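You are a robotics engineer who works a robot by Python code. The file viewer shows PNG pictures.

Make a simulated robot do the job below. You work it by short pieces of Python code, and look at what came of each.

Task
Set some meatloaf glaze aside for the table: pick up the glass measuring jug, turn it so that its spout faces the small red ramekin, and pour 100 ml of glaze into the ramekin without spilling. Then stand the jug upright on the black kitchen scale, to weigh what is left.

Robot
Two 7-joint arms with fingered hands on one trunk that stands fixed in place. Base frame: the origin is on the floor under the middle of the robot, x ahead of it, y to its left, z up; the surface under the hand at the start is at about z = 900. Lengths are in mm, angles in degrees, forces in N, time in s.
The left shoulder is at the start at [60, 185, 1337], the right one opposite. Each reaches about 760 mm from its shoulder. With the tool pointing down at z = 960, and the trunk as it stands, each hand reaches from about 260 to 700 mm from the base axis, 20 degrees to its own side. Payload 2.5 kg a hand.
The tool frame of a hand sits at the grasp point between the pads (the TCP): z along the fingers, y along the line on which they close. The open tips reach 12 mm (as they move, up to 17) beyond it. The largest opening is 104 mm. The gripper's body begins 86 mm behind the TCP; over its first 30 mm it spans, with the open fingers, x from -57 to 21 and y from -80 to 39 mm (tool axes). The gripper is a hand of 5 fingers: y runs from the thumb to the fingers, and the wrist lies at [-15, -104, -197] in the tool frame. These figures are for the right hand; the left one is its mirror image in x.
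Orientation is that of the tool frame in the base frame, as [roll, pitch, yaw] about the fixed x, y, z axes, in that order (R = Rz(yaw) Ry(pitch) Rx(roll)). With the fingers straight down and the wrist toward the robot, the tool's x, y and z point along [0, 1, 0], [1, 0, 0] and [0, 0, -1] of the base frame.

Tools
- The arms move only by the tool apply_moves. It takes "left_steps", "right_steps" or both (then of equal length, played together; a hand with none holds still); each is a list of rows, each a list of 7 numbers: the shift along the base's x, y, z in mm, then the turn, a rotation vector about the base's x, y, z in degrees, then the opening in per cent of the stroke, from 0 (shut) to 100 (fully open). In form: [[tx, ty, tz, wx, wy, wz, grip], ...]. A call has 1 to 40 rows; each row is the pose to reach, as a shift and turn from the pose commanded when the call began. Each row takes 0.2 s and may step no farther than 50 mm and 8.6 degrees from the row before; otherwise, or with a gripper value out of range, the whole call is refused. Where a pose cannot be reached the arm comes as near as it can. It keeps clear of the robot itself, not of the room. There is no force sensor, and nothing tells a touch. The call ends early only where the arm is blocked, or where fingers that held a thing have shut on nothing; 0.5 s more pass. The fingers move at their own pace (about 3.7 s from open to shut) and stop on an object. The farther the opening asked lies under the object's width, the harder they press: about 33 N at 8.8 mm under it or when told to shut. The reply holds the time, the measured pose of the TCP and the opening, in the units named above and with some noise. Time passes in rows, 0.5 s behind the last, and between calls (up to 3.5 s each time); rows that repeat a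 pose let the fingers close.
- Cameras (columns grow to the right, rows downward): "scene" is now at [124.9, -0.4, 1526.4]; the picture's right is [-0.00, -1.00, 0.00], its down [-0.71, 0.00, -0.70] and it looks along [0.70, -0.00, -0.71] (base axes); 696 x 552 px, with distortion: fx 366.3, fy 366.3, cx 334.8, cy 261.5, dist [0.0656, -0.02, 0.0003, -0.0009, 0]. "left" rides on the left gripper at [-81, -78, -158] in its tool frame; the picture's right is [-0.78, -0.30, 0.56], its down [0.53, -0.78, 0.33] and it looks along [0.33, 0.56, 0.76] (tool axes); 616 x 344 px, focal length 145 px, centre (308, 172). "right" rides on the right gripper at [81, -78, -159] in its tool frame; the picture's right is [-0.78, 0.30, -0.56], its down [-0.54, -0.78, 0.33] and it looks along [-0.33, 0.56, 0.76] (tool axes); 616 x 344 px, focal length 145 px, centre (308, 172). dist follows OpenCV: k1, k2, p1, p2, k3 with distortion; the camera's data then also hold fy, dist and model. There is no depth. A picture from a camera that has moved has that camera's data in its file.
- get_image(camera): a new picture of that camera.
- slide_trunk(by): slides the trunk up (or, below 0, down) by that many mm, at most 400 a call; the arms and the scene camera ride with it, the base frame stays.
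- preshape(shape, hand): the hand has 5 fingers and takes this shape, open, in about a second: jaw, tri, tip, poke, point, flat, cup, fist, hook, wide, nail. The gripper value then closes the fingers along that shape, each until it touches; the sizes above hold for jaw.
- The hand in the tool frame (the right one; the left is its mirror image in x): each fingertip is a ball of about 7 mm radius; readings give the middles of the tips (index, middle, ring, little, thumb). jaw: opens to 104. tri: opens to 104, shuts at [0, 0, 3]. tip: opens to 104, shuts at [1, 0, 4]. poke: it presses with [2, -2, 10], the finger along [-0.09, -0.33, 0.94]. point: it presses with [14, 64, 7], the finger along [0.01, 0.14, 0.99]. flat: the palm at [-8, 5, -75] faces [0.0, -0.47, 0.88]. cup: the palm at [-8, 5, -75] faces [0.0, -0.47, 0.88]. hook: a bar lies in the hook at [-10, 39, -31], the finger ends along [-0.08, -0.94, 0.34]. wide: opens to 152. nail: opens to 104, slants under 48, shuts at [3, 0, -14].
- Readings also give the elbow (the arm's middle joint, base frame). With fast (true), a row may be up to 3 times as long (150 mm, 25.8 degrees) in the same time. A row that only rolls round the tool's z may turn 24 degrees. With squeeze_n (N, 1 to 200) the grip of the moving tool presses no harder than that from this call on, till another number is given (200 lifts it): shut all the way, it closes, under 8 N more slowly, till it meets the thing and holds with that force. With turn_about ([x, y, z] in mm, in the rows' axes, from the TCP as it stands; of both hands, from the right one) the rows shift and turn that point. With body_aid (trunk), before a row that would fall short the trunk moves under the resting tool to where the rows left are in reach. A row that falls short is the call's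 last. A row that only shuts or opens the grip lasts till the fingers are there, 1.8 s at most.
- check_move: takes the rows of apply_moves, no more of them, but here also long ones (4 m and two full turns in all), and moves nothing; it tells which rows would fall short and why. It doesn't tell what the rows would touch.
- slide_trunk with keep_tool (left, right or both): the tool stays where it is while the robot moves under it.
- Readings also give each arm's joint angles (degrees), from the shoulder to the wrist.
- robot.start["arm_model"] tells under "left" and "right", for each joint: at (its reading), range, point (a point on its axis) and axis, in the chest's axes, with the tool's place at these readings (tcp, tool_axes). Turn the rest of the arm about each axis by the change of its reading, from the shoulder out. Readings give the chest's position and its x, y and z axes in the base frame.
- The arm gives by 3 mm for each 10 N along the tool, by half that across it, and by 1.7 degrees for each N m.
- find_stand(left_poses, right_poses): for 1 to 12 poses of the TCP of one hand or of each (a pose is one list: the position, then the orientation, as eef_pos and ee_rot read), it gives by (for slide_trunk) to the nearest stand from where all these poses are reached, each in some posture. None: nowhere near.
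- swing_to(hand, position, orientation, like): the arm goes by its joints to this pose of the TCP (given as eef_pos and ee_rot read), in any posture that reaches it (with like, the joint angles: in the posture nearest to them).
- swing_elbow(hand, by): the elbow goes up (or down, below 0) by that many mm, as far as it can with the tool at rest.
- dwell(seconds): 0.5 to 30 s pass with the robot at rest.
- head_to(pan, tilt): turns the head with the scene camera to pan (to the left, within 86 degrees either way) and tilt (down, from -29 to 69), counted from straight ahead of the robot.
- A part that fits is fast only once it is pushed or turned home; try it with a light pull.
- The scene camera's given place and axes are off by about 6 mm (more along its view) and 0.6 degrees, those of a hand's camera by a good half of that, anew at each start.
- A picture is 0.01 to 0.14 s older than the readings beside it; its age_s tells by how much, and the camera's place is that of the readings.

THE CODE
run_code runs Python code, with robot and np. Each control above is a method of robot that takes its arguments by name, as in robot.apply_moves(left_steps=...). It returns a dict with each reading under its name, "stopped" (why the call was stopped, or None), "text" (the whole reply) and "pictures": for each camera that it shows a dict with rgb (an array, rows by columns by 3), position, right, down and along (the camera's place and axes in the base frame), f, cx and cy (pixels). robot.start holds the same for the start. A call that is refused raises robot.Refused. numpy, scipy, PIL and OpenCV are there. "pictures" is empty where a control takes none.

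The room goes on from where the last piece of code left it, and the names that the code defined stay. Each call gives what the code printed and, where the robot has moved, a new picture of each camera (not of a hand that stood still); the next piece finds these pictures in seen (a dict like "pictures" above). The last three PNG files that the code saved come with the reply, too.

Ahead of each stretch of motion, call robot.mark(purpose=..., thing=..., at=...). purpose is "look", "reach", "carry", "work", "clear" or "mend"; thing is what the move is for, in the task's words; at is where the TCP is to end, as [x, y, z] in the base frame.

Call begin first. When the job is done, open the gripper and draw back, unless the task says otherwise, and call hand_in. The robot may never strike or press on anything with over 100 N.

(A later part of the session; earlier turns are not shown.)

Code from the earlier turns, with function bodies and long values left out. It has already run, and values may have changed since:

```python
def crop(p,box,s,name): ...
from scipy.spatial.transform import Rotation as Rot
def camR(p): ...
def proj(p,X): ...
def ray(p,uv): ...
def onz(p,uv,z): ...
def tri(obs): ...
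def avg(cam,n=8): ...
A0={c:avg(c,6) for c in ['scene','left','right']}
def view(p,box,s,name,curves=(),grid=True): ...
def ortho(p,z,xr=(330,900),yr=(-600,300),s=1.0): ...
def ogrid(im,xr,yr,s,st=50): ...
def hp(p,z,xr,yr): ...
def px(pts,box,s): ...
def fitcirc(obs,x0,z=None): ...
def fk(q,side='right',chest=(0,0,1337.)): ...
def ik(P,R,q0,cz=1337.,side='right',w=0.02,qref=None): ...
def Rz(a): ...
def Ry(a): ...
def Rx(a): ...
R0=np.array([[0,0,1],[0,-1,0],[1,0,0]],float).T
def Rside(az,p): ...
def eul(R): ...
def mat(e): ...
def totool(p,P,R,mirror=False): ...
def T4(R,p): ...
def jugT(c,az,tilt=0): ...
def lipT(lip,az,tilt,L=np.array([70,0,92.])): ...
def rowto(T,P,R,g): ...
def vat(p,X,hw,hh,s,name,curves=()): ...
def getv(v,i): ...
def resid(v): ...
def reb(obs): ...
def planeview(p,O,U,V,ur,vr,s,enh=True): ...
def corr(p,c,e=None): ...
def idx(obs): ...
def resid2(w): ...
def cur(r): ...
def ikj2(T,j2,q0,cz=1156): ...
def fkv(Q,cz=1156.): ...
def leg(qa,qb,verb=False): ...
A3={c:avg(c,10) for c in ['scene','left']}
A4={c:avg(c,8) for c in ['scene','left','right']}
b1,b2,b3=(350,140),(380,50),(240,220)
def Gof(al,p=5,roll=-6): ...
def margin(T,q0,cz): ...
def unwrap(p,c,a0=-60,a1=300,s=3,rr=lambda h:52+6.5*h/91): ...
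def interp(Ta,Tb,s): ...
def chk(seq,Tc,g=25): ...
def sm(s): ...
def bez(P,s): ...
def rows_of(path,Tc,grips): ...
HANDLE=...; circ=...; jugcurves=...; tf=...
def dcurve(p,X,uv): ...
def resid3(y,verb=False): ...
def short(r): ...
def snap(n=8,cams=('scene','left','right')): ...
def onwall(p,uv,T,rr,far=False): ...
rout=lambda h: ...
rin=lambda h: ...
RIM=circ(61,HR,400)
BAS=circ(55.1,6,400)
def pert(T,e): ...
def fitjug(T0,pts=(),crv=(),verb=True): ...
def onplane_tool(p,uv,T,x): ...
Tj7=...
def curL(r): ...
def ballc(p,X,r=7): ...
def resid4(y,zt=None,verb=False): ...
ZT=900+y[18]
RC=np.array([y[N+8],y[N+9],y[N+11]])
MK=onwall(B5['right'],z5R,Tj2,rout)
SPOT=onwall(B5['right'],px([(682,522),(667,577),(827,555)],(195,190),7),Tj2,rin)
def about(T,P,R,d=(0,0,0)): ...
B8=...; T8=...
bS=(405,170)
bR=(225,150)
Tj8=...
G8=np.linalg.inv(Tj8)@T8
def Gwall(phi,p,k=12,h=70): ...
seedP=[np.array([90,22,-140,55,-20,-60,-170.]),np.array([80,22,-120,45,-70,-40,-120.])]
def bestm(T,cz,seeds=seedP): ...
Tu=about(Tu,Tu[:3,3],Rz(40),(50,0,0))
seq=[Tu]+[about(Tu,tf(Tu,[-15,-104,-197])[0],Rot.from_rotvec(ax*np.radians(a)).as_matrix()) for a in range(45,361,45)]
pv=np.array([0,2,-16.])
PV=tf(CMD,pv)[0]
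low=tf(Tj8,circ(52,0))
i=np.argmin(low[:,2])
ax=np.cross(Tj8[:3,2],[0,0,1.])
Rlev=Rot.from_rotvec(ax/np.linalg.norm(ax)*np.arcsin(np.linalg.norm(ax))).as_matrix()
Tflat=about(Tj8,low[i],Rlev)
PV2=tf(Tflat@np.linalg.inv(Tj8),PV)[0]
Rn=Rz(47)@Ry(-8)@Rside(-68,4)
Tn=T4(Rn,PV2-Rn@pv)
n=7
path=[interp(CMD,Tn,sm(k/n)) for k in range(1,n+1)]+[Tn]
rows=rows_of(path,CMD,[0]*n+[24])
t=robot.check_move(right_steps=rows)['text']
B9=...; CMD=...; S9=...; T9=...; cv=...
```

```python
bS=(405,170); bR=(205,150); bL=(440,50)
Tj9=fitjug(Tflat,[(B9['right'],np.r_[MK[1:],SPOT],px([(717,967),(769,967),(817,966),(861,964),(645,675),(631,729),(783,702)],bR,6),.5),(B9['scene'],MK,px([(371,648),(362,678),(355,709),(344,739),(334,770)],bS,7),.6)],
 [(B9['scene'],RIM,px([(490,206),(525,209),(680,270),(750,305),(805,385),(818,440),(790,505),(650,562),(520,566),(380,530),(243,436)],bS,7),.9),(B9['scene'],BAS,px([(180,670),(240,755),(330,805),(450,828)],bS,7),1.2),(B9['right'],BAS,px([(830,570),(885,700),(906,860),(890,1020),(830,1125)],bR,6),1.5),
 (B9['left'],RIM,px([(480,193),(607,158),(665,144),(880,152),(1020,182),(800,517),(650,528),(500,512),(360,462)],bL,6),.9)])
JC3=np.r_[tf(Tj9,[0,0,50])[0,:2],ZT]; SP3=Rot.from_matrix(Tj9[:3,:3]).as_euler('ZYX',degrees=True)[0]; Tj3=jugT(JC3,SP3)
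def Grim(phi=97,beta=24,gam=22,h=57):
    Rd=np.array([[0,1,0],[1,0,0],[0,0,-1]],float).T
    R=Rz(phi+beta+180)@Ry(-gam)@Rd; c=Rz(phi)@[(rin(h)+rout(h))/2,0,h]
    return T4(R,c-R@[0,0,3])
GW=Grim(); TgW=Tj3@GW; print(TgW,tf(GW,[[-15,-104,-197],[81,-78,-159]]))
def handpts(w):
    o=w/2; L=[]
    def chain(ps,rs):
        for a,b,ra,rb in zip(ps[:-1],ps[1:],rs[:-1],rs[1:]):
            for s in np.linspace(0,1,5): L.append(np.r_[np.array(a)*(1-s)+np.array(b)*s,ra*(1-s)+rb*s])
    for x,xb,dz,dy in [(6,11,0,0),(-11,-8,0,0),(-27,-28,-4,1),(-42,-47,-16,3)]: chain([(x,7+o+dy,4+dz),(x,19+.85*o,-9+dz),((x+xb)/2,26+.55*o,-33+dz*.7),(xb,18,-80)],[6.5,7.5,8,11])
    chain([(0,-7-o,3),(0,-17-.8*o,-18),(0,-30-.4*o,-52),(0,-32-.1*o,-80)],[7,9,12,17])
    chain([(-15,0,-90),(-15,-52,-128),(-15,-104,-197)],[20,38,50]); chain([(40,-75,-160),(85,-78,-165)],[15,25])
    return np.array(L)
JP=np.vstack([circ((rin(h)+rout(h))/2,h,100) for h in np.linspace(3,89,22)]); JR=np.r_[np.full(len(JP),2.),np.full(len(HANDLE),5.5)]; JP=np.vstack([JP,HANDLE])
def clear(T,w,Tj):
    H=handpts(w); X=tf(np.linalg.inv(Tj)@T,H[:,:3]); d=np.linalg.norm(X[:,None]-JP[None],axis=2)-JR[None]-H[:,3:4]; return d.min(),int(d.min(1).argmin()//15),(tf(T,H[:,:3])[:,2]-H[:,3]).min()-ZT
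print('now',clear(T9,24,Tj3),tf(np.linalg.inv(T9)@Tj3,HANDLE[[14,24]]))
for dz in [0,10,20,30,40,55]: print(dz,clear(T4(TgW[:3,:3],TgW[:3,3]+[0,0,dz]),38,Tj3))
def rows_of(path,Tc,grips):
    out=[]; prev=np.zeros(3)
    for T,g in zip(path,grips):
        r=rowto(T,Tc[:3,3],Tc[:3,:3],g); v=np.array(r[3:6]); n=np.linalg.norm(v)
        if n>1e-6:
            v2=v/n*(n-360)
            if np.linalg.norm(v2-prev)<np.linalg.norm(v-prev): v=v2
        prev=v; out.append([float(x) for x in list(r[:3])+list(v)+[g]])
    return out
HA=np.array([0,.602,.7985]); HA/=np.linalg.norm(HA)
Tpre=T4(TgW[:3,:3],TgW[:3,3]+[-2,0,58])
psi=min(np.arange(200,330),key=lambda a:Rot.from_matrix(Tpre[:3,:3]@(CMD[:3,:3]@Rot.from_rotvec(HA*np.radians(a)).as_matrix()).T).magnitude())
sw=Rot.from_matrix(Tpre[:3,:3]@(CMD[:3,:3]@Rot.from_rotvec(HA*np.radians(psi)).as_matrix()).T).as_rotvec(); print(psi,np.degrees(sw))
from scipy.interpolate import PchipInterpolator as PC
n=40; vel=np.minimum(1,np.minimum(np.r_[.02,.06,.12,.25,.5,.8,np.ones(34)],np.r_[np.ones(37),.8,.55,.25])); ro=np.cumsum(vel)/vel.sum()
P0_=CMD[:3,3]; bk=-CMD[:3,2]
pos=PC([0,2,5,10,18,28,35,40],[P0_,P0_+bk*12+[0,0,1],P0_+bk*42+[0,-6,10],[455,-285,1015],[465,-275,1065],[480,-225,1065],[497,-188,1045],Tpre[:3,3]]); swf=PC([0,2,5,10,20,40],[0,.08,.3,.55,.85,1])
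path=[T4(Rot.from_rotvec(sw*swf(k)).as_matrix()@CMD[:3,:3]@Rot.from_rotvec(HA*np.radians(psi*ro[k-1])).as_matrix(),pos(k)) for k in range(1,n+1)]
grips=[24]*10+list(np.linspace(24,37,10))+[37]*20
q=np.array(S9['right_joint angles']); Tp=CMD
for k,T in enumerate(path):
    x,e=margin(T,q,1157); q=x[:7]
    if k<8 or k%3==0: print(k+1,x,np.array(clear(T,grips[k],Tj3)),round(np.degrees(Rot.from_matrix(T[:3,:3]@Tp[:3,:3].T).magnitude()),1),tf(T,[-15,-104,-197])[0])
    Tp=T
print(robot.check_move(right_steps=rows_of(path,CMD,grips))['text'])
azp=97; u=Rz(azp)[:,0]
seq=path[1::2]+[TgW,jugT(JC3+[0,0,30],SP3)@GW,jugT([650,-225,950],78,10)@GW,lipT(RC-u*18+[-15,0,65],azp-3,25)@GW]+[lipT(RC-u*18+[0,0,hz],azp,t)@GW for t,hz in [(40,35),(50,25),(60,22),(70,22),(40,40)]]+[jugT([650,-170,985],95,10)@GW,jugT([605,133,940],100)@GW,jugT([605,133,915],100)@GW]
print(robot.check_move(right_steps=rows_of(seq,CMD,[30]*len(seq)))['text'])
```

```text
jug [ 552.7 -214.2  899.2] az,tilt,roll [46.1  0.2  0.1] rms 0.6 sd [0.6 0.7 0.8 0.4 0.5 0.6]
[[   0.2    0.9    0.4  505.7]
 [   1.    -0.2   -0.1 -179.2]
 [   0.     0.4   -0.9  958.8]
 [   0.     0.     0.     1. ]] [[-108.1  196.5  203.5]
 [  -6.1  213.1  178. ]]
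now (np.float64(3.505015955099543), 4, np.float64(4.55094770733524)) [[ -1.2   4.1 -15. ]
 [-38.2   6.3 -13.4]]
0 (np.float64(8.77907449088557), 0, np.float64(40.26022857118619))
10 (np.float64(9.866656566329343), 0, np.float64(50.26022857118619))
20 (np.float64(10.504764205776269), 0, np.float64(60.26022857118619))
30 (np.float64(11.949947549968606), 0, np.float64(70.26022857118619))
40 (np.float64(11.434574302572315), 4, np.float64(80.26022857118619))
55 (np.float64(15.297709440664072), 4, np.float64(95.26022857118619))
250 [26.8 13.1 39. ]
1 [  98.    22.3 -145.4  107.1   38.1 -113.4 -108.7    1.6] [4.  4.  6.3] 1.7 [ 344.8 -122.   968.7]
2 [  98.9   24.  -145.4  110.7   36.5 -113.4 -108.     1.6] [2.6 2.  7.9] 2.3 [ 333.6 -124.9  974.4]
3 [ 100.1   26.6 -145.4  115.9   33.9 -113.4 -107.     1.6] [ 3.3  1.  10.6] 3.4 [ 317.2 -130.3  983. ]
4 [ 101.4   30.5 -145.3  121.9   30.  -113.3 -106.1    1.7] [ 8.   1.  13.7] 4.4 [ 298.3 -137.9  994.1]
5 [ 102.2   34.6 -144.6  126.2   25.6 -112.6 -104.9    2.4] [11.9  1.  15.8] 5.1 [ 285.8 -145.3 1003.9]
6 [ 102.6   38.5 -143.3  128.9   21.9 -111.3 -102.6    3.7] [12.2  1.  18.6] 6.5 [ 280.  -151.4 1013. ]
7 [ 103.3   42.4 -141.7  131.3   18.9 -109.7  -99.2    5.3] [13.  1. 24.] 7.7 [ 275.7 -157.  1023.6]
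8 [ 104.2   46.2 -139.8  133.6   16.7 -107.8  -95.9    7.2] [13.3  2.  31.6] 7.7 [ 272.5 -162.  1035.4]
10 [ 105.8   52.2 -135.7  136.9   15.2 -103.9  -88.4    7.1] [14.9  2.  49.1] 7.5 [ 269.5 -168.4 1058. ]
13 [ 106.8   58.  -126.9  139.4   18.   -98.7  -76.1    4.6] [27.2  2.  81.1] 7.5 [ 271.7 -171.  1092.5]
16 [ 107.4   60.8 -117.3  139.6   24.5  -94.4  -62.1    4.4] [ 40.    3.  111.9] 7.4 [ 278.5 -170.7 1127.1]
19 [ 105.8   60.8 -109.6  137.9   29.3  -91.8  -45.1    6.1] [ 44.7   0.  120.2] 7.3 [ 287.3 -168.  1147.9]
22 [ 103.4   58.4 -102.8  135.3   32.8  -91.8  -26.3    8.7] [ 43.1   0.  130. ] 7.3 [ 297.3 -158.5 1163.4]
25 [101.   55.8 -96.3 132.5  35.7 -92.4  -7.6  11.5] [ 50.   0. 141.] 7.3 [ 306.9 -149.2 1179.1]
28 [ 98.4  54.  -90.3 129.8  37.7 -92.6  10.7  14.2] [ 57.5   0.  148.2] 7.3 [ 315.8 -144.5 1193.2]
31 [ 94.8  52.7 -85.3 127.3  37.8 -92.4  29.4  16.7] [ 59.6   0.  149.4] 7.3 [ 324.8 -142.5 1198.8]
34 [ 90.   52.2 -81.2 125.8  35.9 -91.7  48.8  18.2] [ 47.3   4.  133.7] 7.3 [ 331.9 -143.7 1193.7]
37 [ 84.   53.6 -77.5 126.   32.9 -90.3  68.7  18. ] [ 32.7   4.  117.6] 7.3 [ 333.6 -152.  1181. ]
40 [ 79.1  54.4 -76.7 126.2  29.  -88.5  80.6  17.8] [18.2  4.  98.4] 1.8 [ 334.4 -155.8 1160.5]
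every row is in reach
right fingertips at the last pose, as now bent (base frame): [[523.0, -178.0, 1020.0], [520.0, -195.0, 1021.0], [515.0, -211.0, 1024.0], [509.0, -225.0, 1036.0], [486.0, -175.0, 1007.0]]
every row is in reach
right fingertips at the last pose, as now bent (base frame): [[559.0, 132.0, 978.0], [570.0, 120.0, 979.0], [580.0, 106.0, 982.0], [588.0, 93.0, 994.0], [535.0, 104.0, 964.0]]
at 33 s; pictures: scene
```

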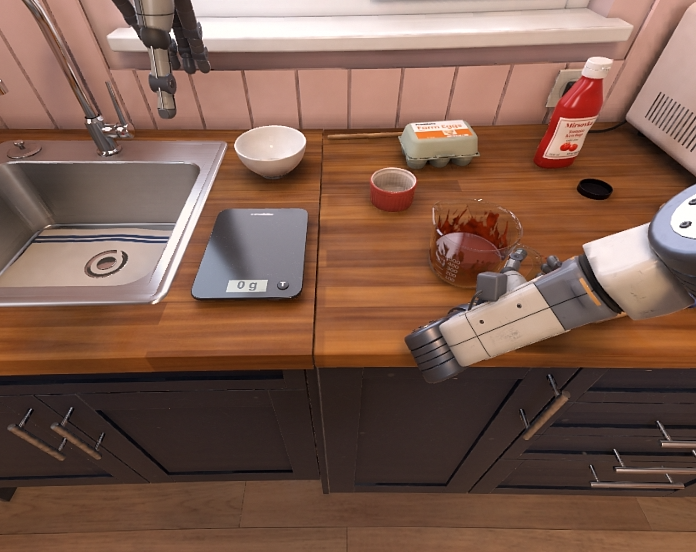

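```python
for k,T in enumerate(path): T[:3,3]+=CMD[:3,1]*np.interp(k,[0,1,4,9],[.7,1.5,1.5,0])
grips=[24,28,28,28]+list(np.linspace(28,37,6))+[37]*30
rows=rows_of(path,CMD,grips); t=robot.check_move(right_steps=rows)['text']; print(t)
if t.startswith('every'):
    robot.mark(purpose='mend',thing='grip on the glass measuring jug',at=[float(x) for x in Tpre[:3,3]])
    S10=robot.apply_moves(right_steps=rows); short(S10); CMD=path[-1].copy()
    B10=snap(); T10=cur(S10); cv=jugcurves(Tj3)+[(tf(T10,S10['right_fingertips']),(255,0,255))]
    print(T10[:3,3]-CMD[:3,3],np.degrees(Rot.from_matrix(T10[:3,:3]@CMD[:3,:3].T).as_rotvec()))
    view(B10['scene'],(405,170,565,300),7,'a.png',cv); vat(B10['right'],JC3+[0,0,60],75,70,7,'b.png',cv); view(B10['left'],(440,50,616,200),6,'c.png',cv)
```

```text
every row is in reach
right fingertips at the last pose, as now bent (base frame): [[523.0, -178.0, 1020.0], [520.0, -195.0, 1021.0], [515.0, -211.0, 1024.0], [509.0, -225.0, 1036.0], [486.0, -175.0, 1007.0]]
{'stopped': None, 'time': 41.3, 'right_eef_pos': [501.3, -179.8, 1017.3], 'right_ee_rot': [157.6, -0.1, 77.0], 'right_width': 38.1, 'right_fingertips': [[6.2, 26.0, 4.3], [-10.5, 26.1, 4.8], [-28.0, 26.6, -0.3], [-41.7, 28.5, -12.3], [-0.4, -27.2, 2.6]], 'right_joint angles': [70.4, 53.1, -67.1, 126.9, 26.1, -91.1, 76.3], 'right_elbow': [227.5, -391.0, 1106.9], 'chest position': [0.3, 0.1, 1159.4]}
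[-2.4 -0.6  0.5] [ 0.  -0.4 -0.1]
b.png (225, 127, 375, 267) 7
at 41 s; pictures: scene, right, a.png, b.png, c.png
```

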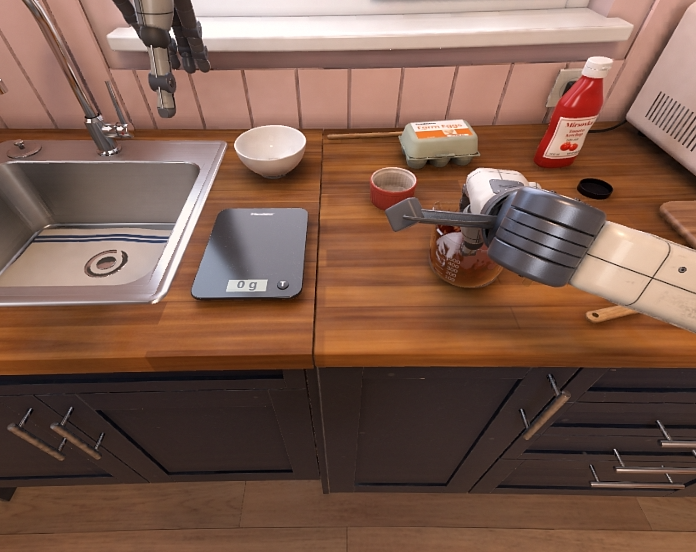

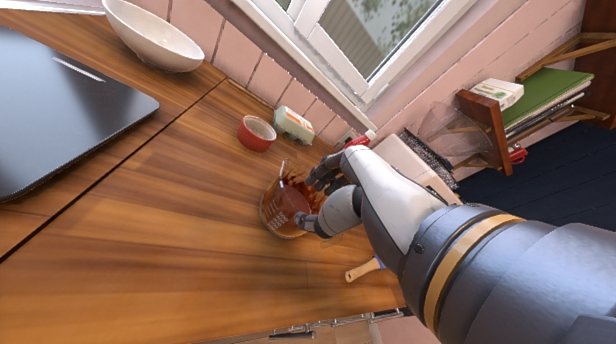

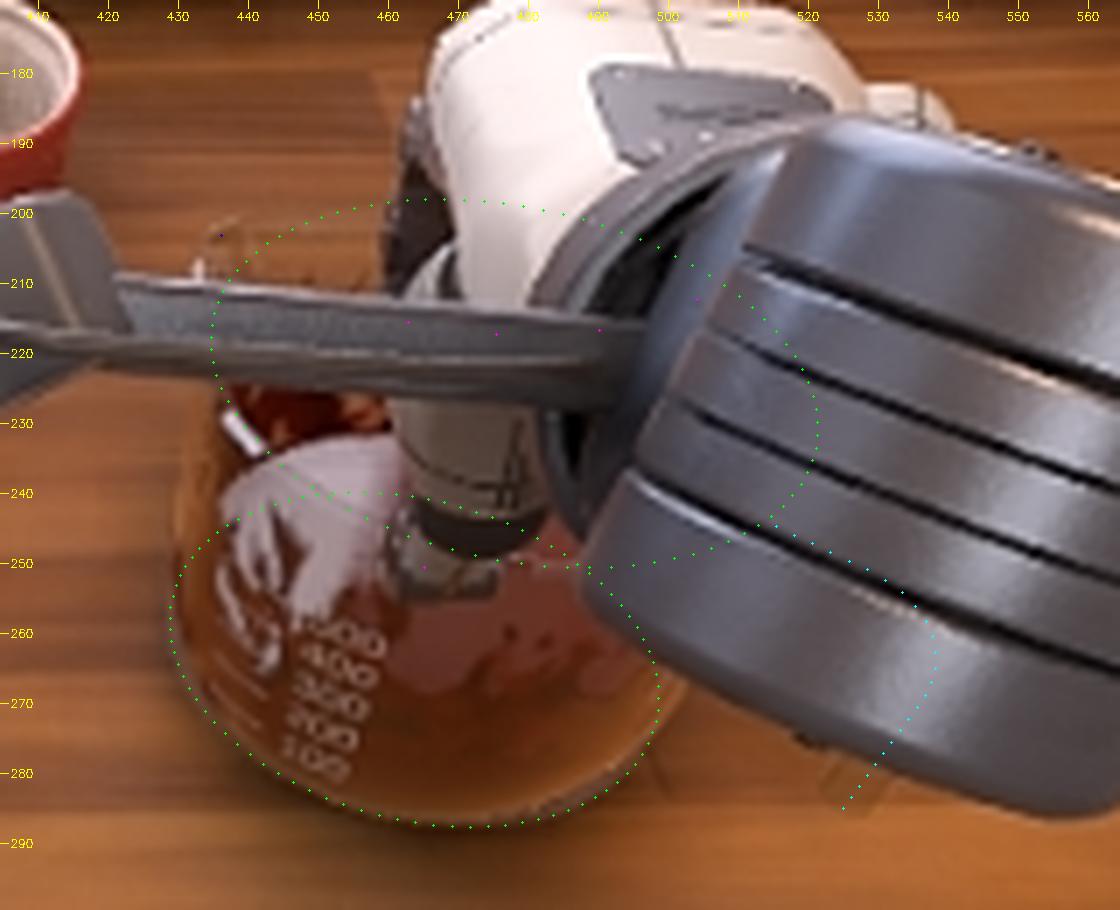

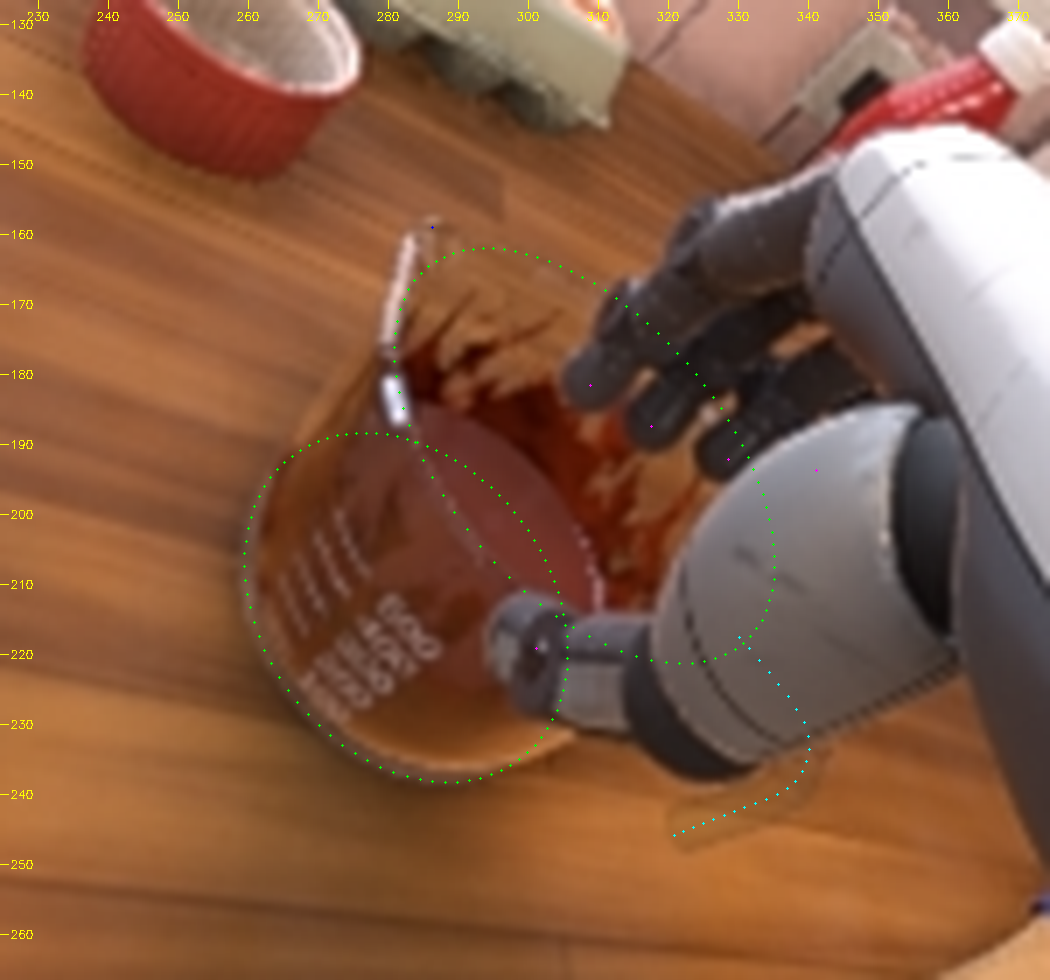

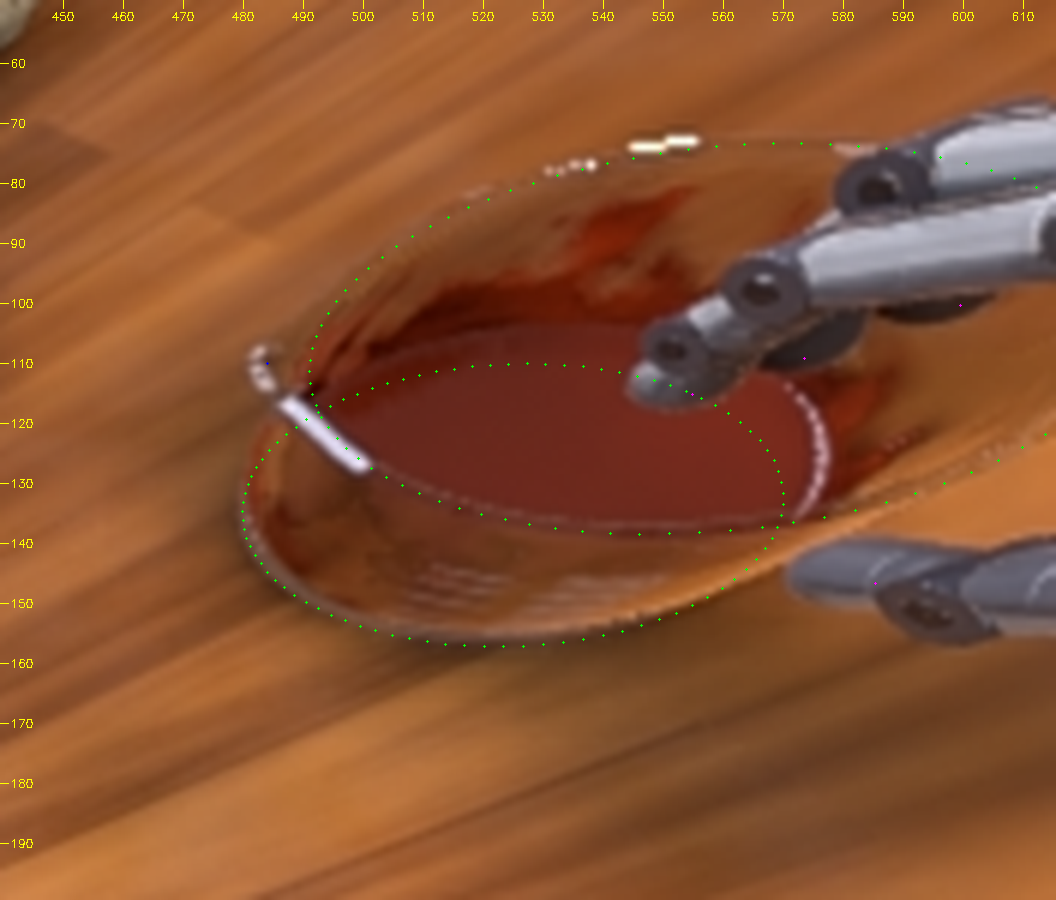

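```python
CMD[:3,3]=CMD[:3,3]*.3+T10[:3,3]*.7
n=7; path=[interp(CMD,TgW,sm(k/n)) for k in range(1,n+1)]+[TgW]
rows=rows_of(path,CMD,[37,37,37,37,33,29,25,0]); t=robot.check_move(right_steps=rows)['text']; print(t)
if t.startswith('every'):
    robot.mark(purpose='reach',thing='glass measuring jug',at=[float(x) for x in TgW[:3,3]])
    S11=robot.apply_moves(right_steps=rows); short(S11); CMD=TgW.copy()
    B11=snap(); T11=cur(S11); cv=jugcurves(Tj3)+[(tf(T11,S11['right_fingertips']),(255,0,255))]
    print(T11[:3,3]-CMD[:3,3],np.degrees(Rot.from_matrix(T11[:3,:3]@CMD[:3,:3].T).as_rotvec()))
    view(B11['scene'],(405,170,565,300),7,'a.png',cv); view(B11['right'],(240,130,380,250),8,'b.png',cv); view(B11['left'],(440,50,616,180),6,'c.png',cv)
```

```text
every row is in reach
right fingertips at the last pose, as now bent (base frame): [[533.0, -179.0, 965.0], [529.0, -195.0, 965.0], [525.0, -212.0, 969.0], [519.0, -225.0, 980.0], [483.0, -173.0, 946.0]]
{'stopped': None, 'time': 44.8, 'right_eef_pos': [505.9, -178.5, 960.0], 'right_ee_rot': [157.8, 0.0, 77.3], 'right_width': 1.9, 'right_fingertips': [[6.1, 6.1, 3.6], [-9.4, 1.5, 0.9], [-27.9, 1.2, 2.0], [-41.9, 7.6, -13.4], [1.6, -10.7, 2.3]], 'right_joint angles': [64.2, 53.2, -72.9, 124.3, 17.0, -84.9, 80.8], 'right_elbow': [218.2, -391.3, 1084.9], 'chest position': [0.4, 0.1, 1159.3]}
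[0.2 0.7 1.2] [-0.  -0.2  0.2]
at 45 s; pictures: scene, right, a.png, b.png, c.png
```

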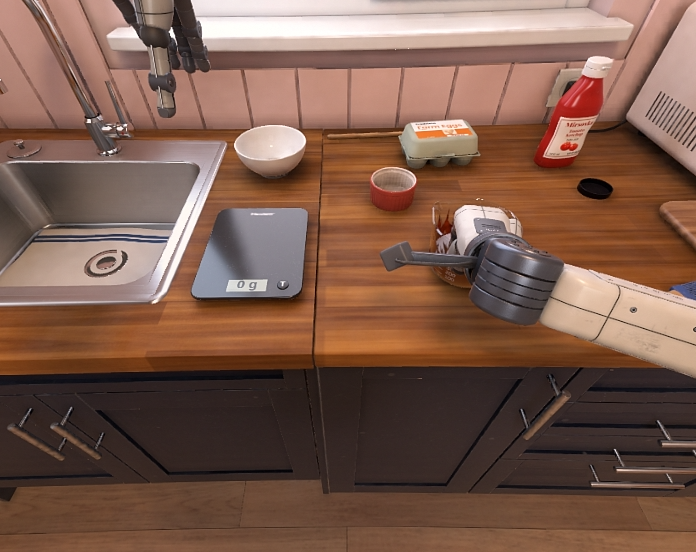

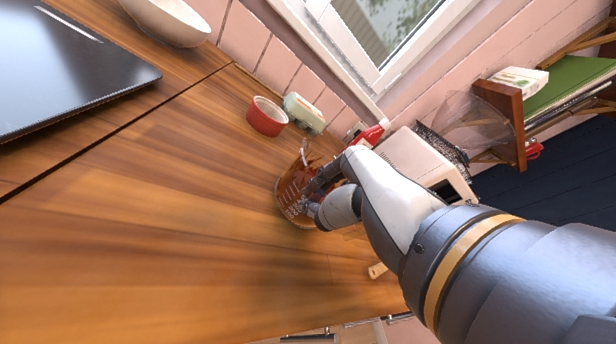

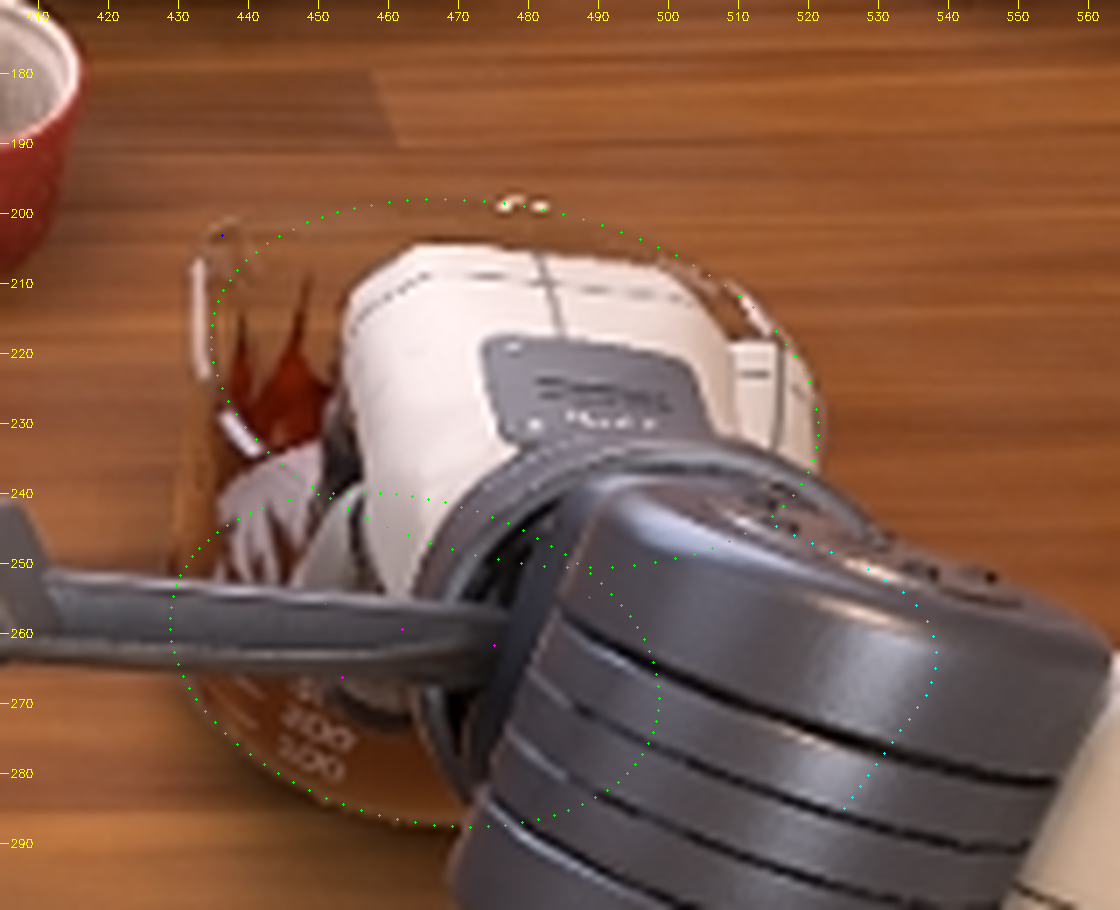

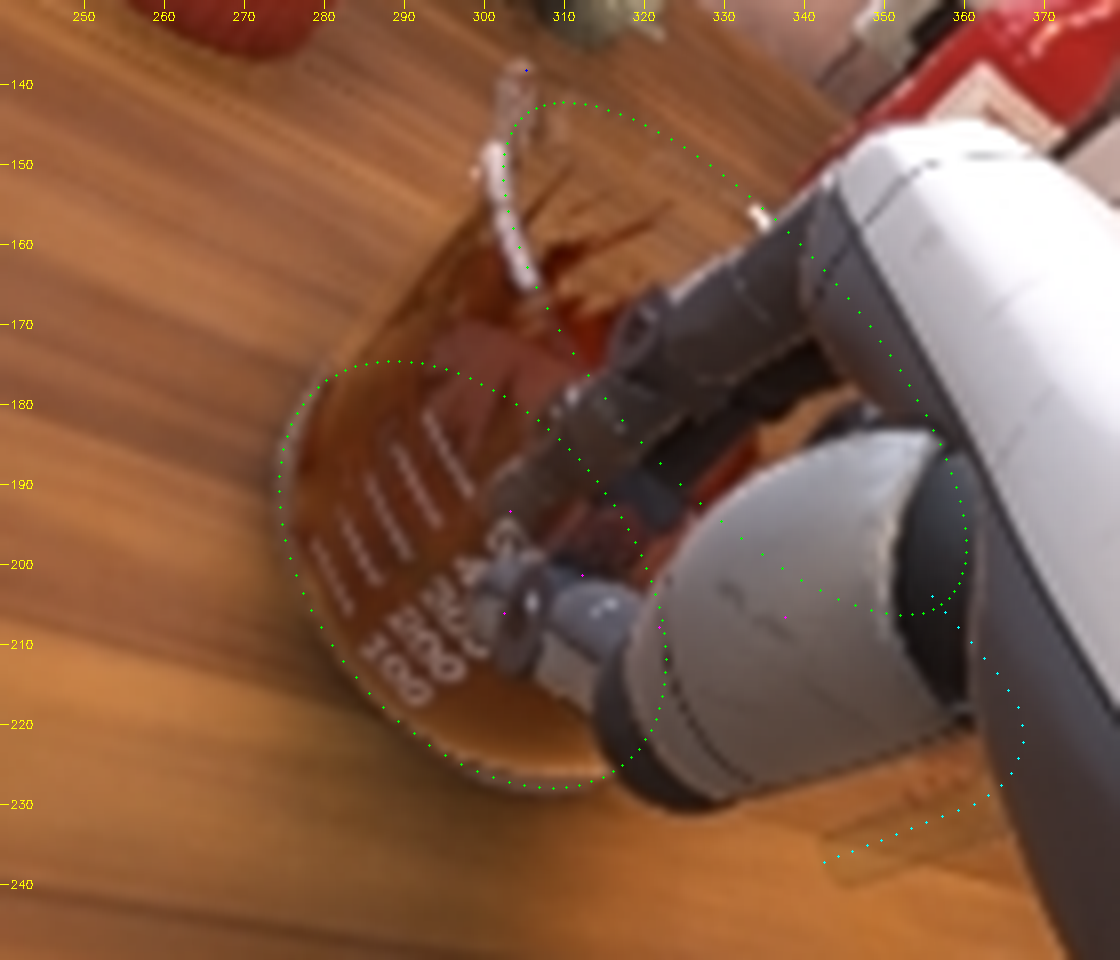

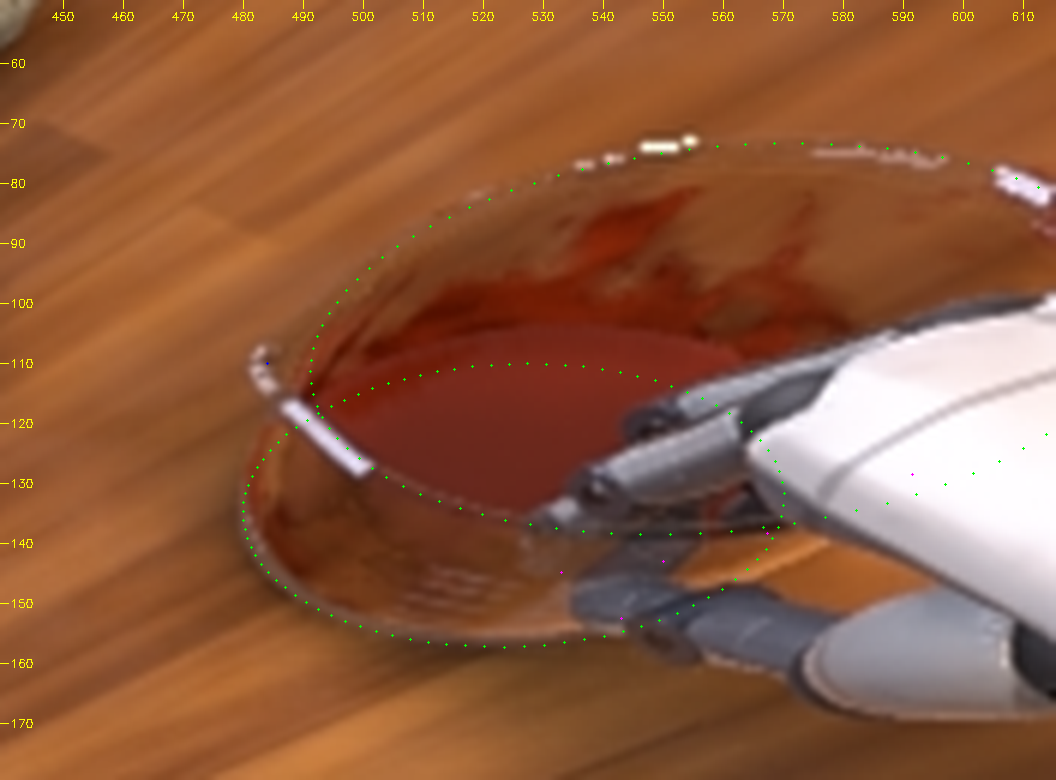

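```python
Tl=T4(CMD[:3,:3],CMD[:3,3]+[2,0,22])
path=[interp(CMD,Tl,s) for s in [.1,.35,.65,.9,1]]
rows=rows_of(path,CMD,[0]*5)
robot.mark(purpose='carry',thing='glass measuring jug',at=[690,-220,1015])
S12=robot.apply_moves(right_steps=rows); short(S12); CMD=Tl.copy()
B12=snap(); T12=cur(S12); GJ=np.linalg.inv(T11)@Tj3; cv=jugcurves(T12@GJ)+[(tf(T12@GJ,MK),(255,0,255))]
print(T12[:3,3]-CMD[:3,3],np.degrees(Rot.from_matrix(T12[:3,:3]@CMD[:3,:3].T).as_rotvec()))
view(B12['scene'],(405,170,565,300),7,'a.png',cv); view(B12['right'],(240,130,380,250),8,'b.png',cv); view(B12['left'],(440,50,616,180),6,'c.png',cv)
```

```text
{'stopped': None, 'time': 46.3, 'right_eef_pos': [509.1, -177.1, 980.8], 'right_ee_rot': [157.9, -0.5, 77.1], 'right_width': 0.3, 'right_fingertips': [[4.5, 6.0, 3.8], [-10.8, 0.2, 1.7], [-27.8, -0.4, 0.9], [-42.6, 6.8, -12.0], [1.6, -10.7, 2.3]], 'right_joint angles': [66.3, 52.8, -70.6, 124.9, 20.2, -86.9, 79.2], 'right_elbow': [226.4, -390.0, 1091.4], 'chest position': [0.2, 0.3, 1157.9]}
[ 1.4  2.1 -0. ] [ 0.5 -0.2  0. ]
at 46 s; pictures: scene, right, a.png, b.png, c.png
```

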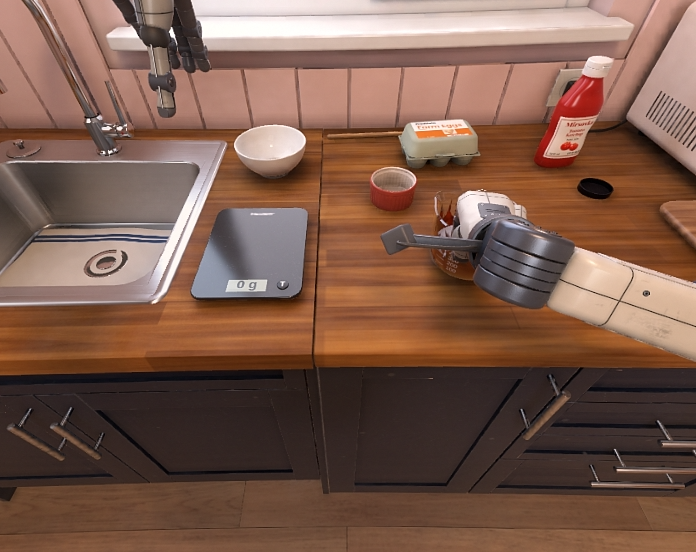

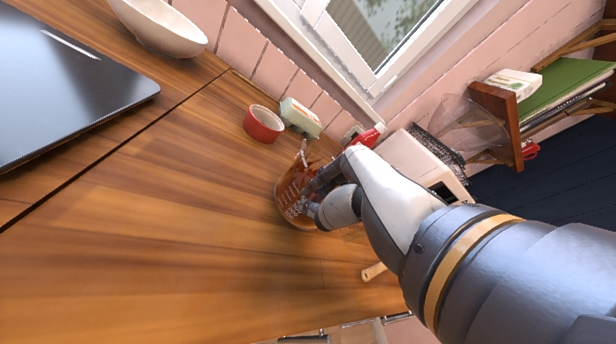

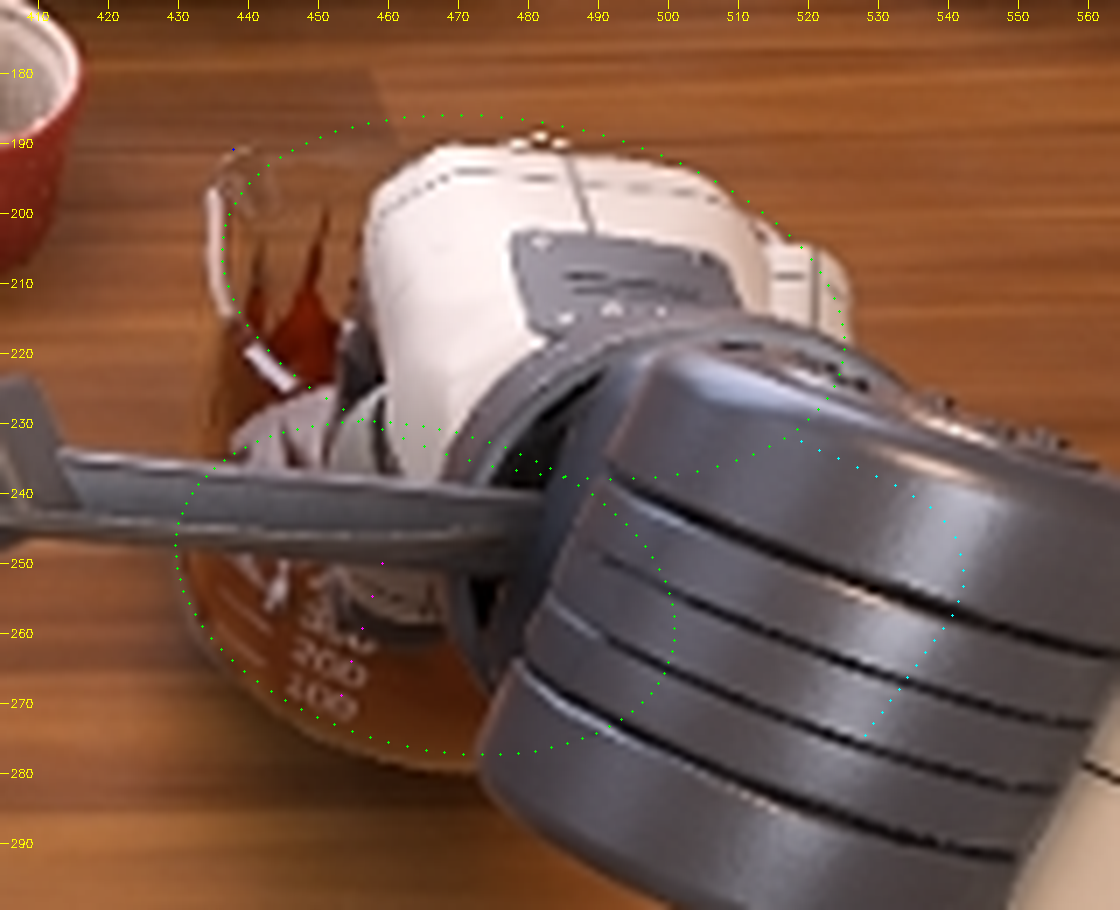

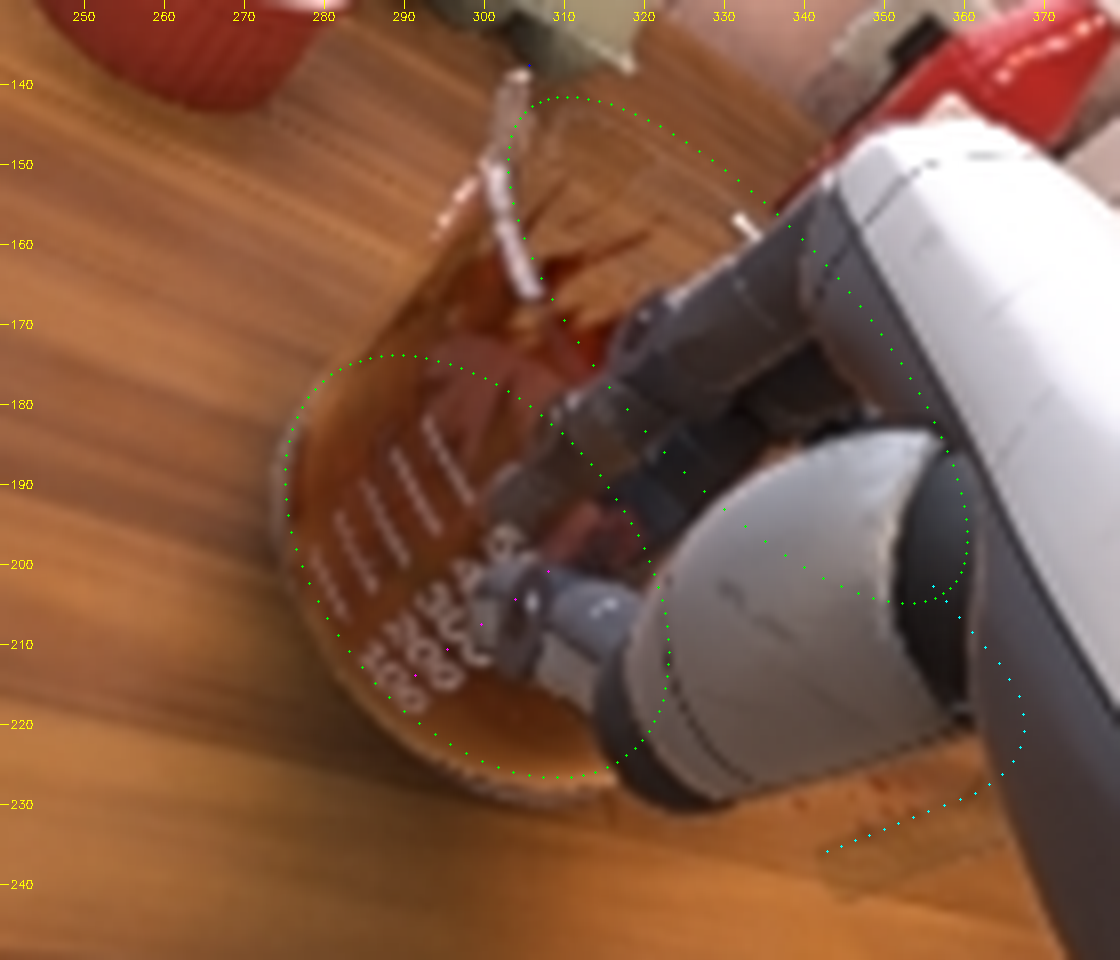

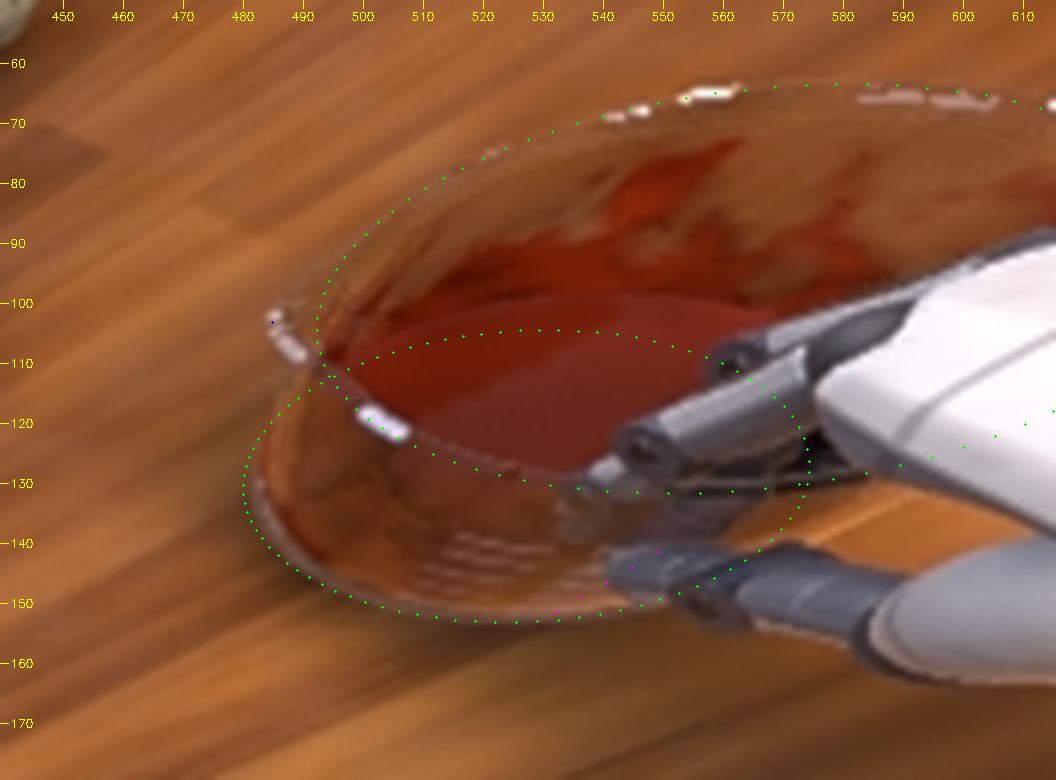

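```python
bS=(405,170); bR=(240,130); bL=(440,50)
# features as seen with the jug still standing, in the jug's frame
def at_dist(p,uv,T,X):
    X=np.atleast_2d(X); d=np.linalg.norm(tf(T,X)-p['position'],axis=1); return tf(np.linalg.inv(T),p['position']+ray(p,uv)*d[:,None])
LN=onwall(B11['right'],px([(425,415),(472,495),(393,446),(439,527),(368,480),(409,557),(378,585),(351,613),(417,693),(448,668)],bR,8),Tj3,rout); print(LN)
FW=onwall(B11['right'],px([(651,224)],bR,8),Tj3,rin,True)
EX=at_dist(B11['right'],px([(520,66),(833,865)],bR,8),Tj3,[[70,0,91],[-96,0,24]]); print(EX)
Tj12=fitjug(T12@GJ,[(B12['right'],np.r_[LN,FW,EX],px([(426,421),(472,504),(392,451),(438,532),(365,483),(407,565),(374,590),(346,620),(411,700),(444,677),(647,235),(518,73),(835,887)],bR,8),.5),(B12['scene'],MK[3:],px([(354,675),(344,708)],bS,7),.6)],
 [(B12['scene'],RIM,px([(517,144),(540,138),(560,144),(765,230),(270,368)],bS,7),.9),(B12['scene'],BAS,px([(188,610),(250,697),(340,750),(450,772)],bS,7),1.2),(B12['right'],BAS,px([(300,400),(278,480),(310,610),(400,735),(520,797)],bR,8),1.),(B12['right'],RIM,px([(745,226),(650,145),(512,250),(530,290)],bR,8),1.),
 (B12['left'],RIM,px([(490,153),(615,116),(705,93),(920,100),(383,422),(540,478)],bL,6),.9),(B12['left'],BAS,px([(258,490),(300,560),(400,603),(520,613)],bL,6),1.2)])
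GJ=np.linalg.inv(T12)@Tj12; GW=np.linalg.inv(GJ)
g=np.mgrid[-60:60:1.,-60:60:1.,5.5:91:1.].reshape(3,-1).T+.5; VOX=g[np.hypot(g[:,0],g[:,1])<rin(g[:,2])-.3]
print('V0',(VOX[:,2]<26.5).sum()/1e3)
def kept(R,lip): up=R[2]; return (VOX@up<np.dot(lip,up)).sum()/1e3
for t in range(34,68,3): print(t,[round(kept(Ry(t),np.array(l))) for l in ([69,0,88],[69,0,91],[59,0,91])])
B3={c:corr(A3[c],c) for c in A3}; B0={c:corr(A0[c],c) for c in A0}
print('egg',[tri([(corr(A4['scene'],'scene'),px(a,b1,6)),(corr(A4['left'],'left'),px(b,b2,5))]) for a,b in [((337,120),(10,105))]],tri([(corr(A4['scene'],'scene'),px((778,93),b1,6)),(corr(A4['right'],'right'),px((140,287),b3,8))]))
fl=[(B0['scene'],px([(255,425),(320,385),(400,368),(480,363),(560,372),(690,440)],(355,225),16)),(B0['left'],px([(260,510),(295,440),(360,385),(470,348),(580,335),(660,345),(700,380)],(382,82),16)),(B0['right'],px([(270,325),(340,320),(420,340)],(240,100),18))]
for z in [902,904,906,908,910]: print(z,[np.linalg.norm(onz(p,uv,z)[:,:2]-RC[:2],axis=1) for p,uv in fl])
```

```text
[[ 24.1  54.5  57.6]
 [  8.   59.1  58.3]
 [ 24.3  53.6  47. ]
 [  7.7  58.4  47.9]
 [ 23.1  53.4  37.4]
 [  7.3  57.7  37.7]
 [  7.3  56.9  26.9]
 [  6.8  56.3  16.5]
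 [-12.4  55.3  16.5]
 [-12.2  56.1  27.3]]
[[ 71.3   0.5  90.9]
 [-97.9  -0.5  25.8]]
jug [ 552.5 -212.6  917.2] az,tilt,roll [44.9 -0.   0.9] rms 1.05 sd [0.5 1.1 0.9 0.5 0.5 0.5]
V0 182.52
34 [328, 356, 420]
37 [281, 308, 378]
40 [238, 262, 334]
43 [199, 220, 292]
46 [164, 182, 253]
49 [134, 150, 218]
52 [107, 121, 186]
55 [84, 95, 158]
58 [64, 73, 131]
61 [47, 54, 108]
64 [32, 38, 87]
67 [20, 24, 68]
egg [(array([1102.7, -219.5,  786.2]), [array([ 2.9, -2.6]), array([-1.1,  2.7])])] (array([ 860.2, -318.7,  925.7]), [array([-0.3,  0.1]), array([-0. , -0.2])])
902 [array([43.9, 45.4, 45.4, 46.4, 47.4, 46.2]), array([35.8, 40. , 42.5, 42.1, 43.4, 44.7, 42.6]), array([41.7, 42.5, 44.2])]
904 [array([42.5, 43.6, 43.4, 44.2, 45.3, 44.5]), array([35.1, 38.7, 40.9, 40.4, 41.9, 43.4, 41.7]), array([40.6, 40.9, 42.4])]
906 [array([41.3, 41.9, 41.3, 42.1, 43.2, 43. ]), array([34.4, 37.4, 39.3, 38.7, 40.3, 42.1, 40.7]), array([39.6, 39.4, 40.5])]
908 [array([40.1, 40.2, 39.3, 39.9, 41.1, 41.4]), array([33.8, 36.2, 37.8, 37. , 38.8, 40.9, 39.8]), array([38.6, 37.8, 38.7])]
910 [array([38.9, 38.5, 37.3, 37.8, 39. , 39.9]), array([33.2, 35. , 36.2, 35.3, 37.3, 39.7, 39. ]), array([37.6, 36.3, 36.9])]
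at 46 s; pictures: none, as the robot has not moved
```

```python
AZP=97; U_=Rz(AZP)[:,0]; LIP=np.array([70,0,91.])
def pourT(t,hz=None,back=13): 
    hz=np.interp(t,[30,36,45,55,65],[43,36,27,21,19]) if hz is None else hz
    return lipT(RC-U_*back+[0,0,hz],AZP,t,LIP)
JO=np.vstack([circ(rout(h),h,120) for h in np.linspace(0,91,30)]+[np.c_[np.linspace(60,71,12),np.zeros(12),np.linspace(62,90,12)]])
def rclear(Tj):
    X=tf(Tj,JO); dr=np.hypot(*(X[:,:2]-RC[:2]).T)-44.5; dz=X[:,2]-RC[2]-1
    return float(np.hypot(np.maximum(dr,0),np.maximum(dz,0)).min()),float(X[:,2].min()-ZT),float(X[:,0].max())
Te=pourT(36); n=20; jp=[]
for k in range(1,n+1):
    s=sm(k/n); c=bez([Tj12[:3,3],[590,-235,945],[720,-255,957],Te[:3,3]],s)
    jp.append(T4(Rz(44.9+(AZP-44.9)*s)@Ry(36*s**1.8)@Rx(.9*(1-s)),c))
print(np.array([rclear(T) for T in jp]).T); print([rclear(pourT(t)) for t in [40,45,50,55,60,65]])
CMD=T12.copy(); path=[T@GW for T in jp]; rows=rows_of(path,CMD,[0]*n)
t=robot.check_move(right_steps=rows_of(path+[pourT(t)@GW for t in [42,48,54,60,66]],CMD,[0]*(n+5)))['text']; print(t,tf(path[-1],[[-15,-104,-197],[81,-78,-159]]))
if t.startswith('every') and min(rclear(T)[0] for T in jp)>7:
    robot.mark(purpose='carry',thing='glass measuring jug',at=[float(x) for x in path[-1][:3,3]])
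    S13=robot.apply_moves(right_steps=rows); short(S13); CMD=path[-1].copy()
    B13=snap(); T13=cur(S13); RAMC=[(circ(42,0)+RC,(255,255,0))]; cv=jugcurves(T13@GJ)+RAMC
    print(T13[:3,3]-CMD[:3,3],np.degrees(Rot.from_matrix(T13[:3,:3]@CMD[:3,:3].T).as_rotvec()))
    view(B13['scene'],(350,90,510,220),7,'a.png',cv); view(B13['right'],(240,90,380,250),7,'b.png',cv); view(B13['left'],(370,0,546,140),6,'c.png',cv)
```

```text
[[106.6 105.1 102.4  98.   92.   84.3  75.2  65.3  55.3  45.9  37.7  31.   25.8  21.5  17.9  14.6  11.5   8.9   7.1   6.5]
 [ 17.9  19.6  22.2  25.3  28.6  31.6  34.2  36.2  37.4  37.8  37.3  36.   34.   31.5  28.8  26.   23.4  21.3  20.   19.5]
 [616.3 618.9 623.5 630.6 640.3 652.7 667.8 684.9 703.5 722.5 741.  758.2 773.2 785.6 795.  801.7 805.9 808.3 809.4 809.8]]
[(6.934243742133285, 20.175918785497856, 809.980050375494), (7.025992607078412, 21.47187400809912, 810.1602384112323), (8.158647628006722, 25.179514712620175, 810.2364744693343), (9.013067425035272, 29.24779170311524, 810.2041393215677), (11.39684476365116, 35.6229111237443, 810.0634790579312), (13.565905357661121, 42.248743862497804, 809.8155641879642)]
every row is in reach
right fingertips at the last pose, as now bent (base frame): [[694.0, -193.0, 1016.0], [698.0, -199.0, 1031.0], [707.0, -203.0, 1045.0], [715.0, -194.0, 1062.0], [683.0, -203.0, 1024.0]] [[ 557.5 -232.7 1180.8]
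 [ 531.  -167.6 1100.8]]
at 46 s; pictures: scene
```

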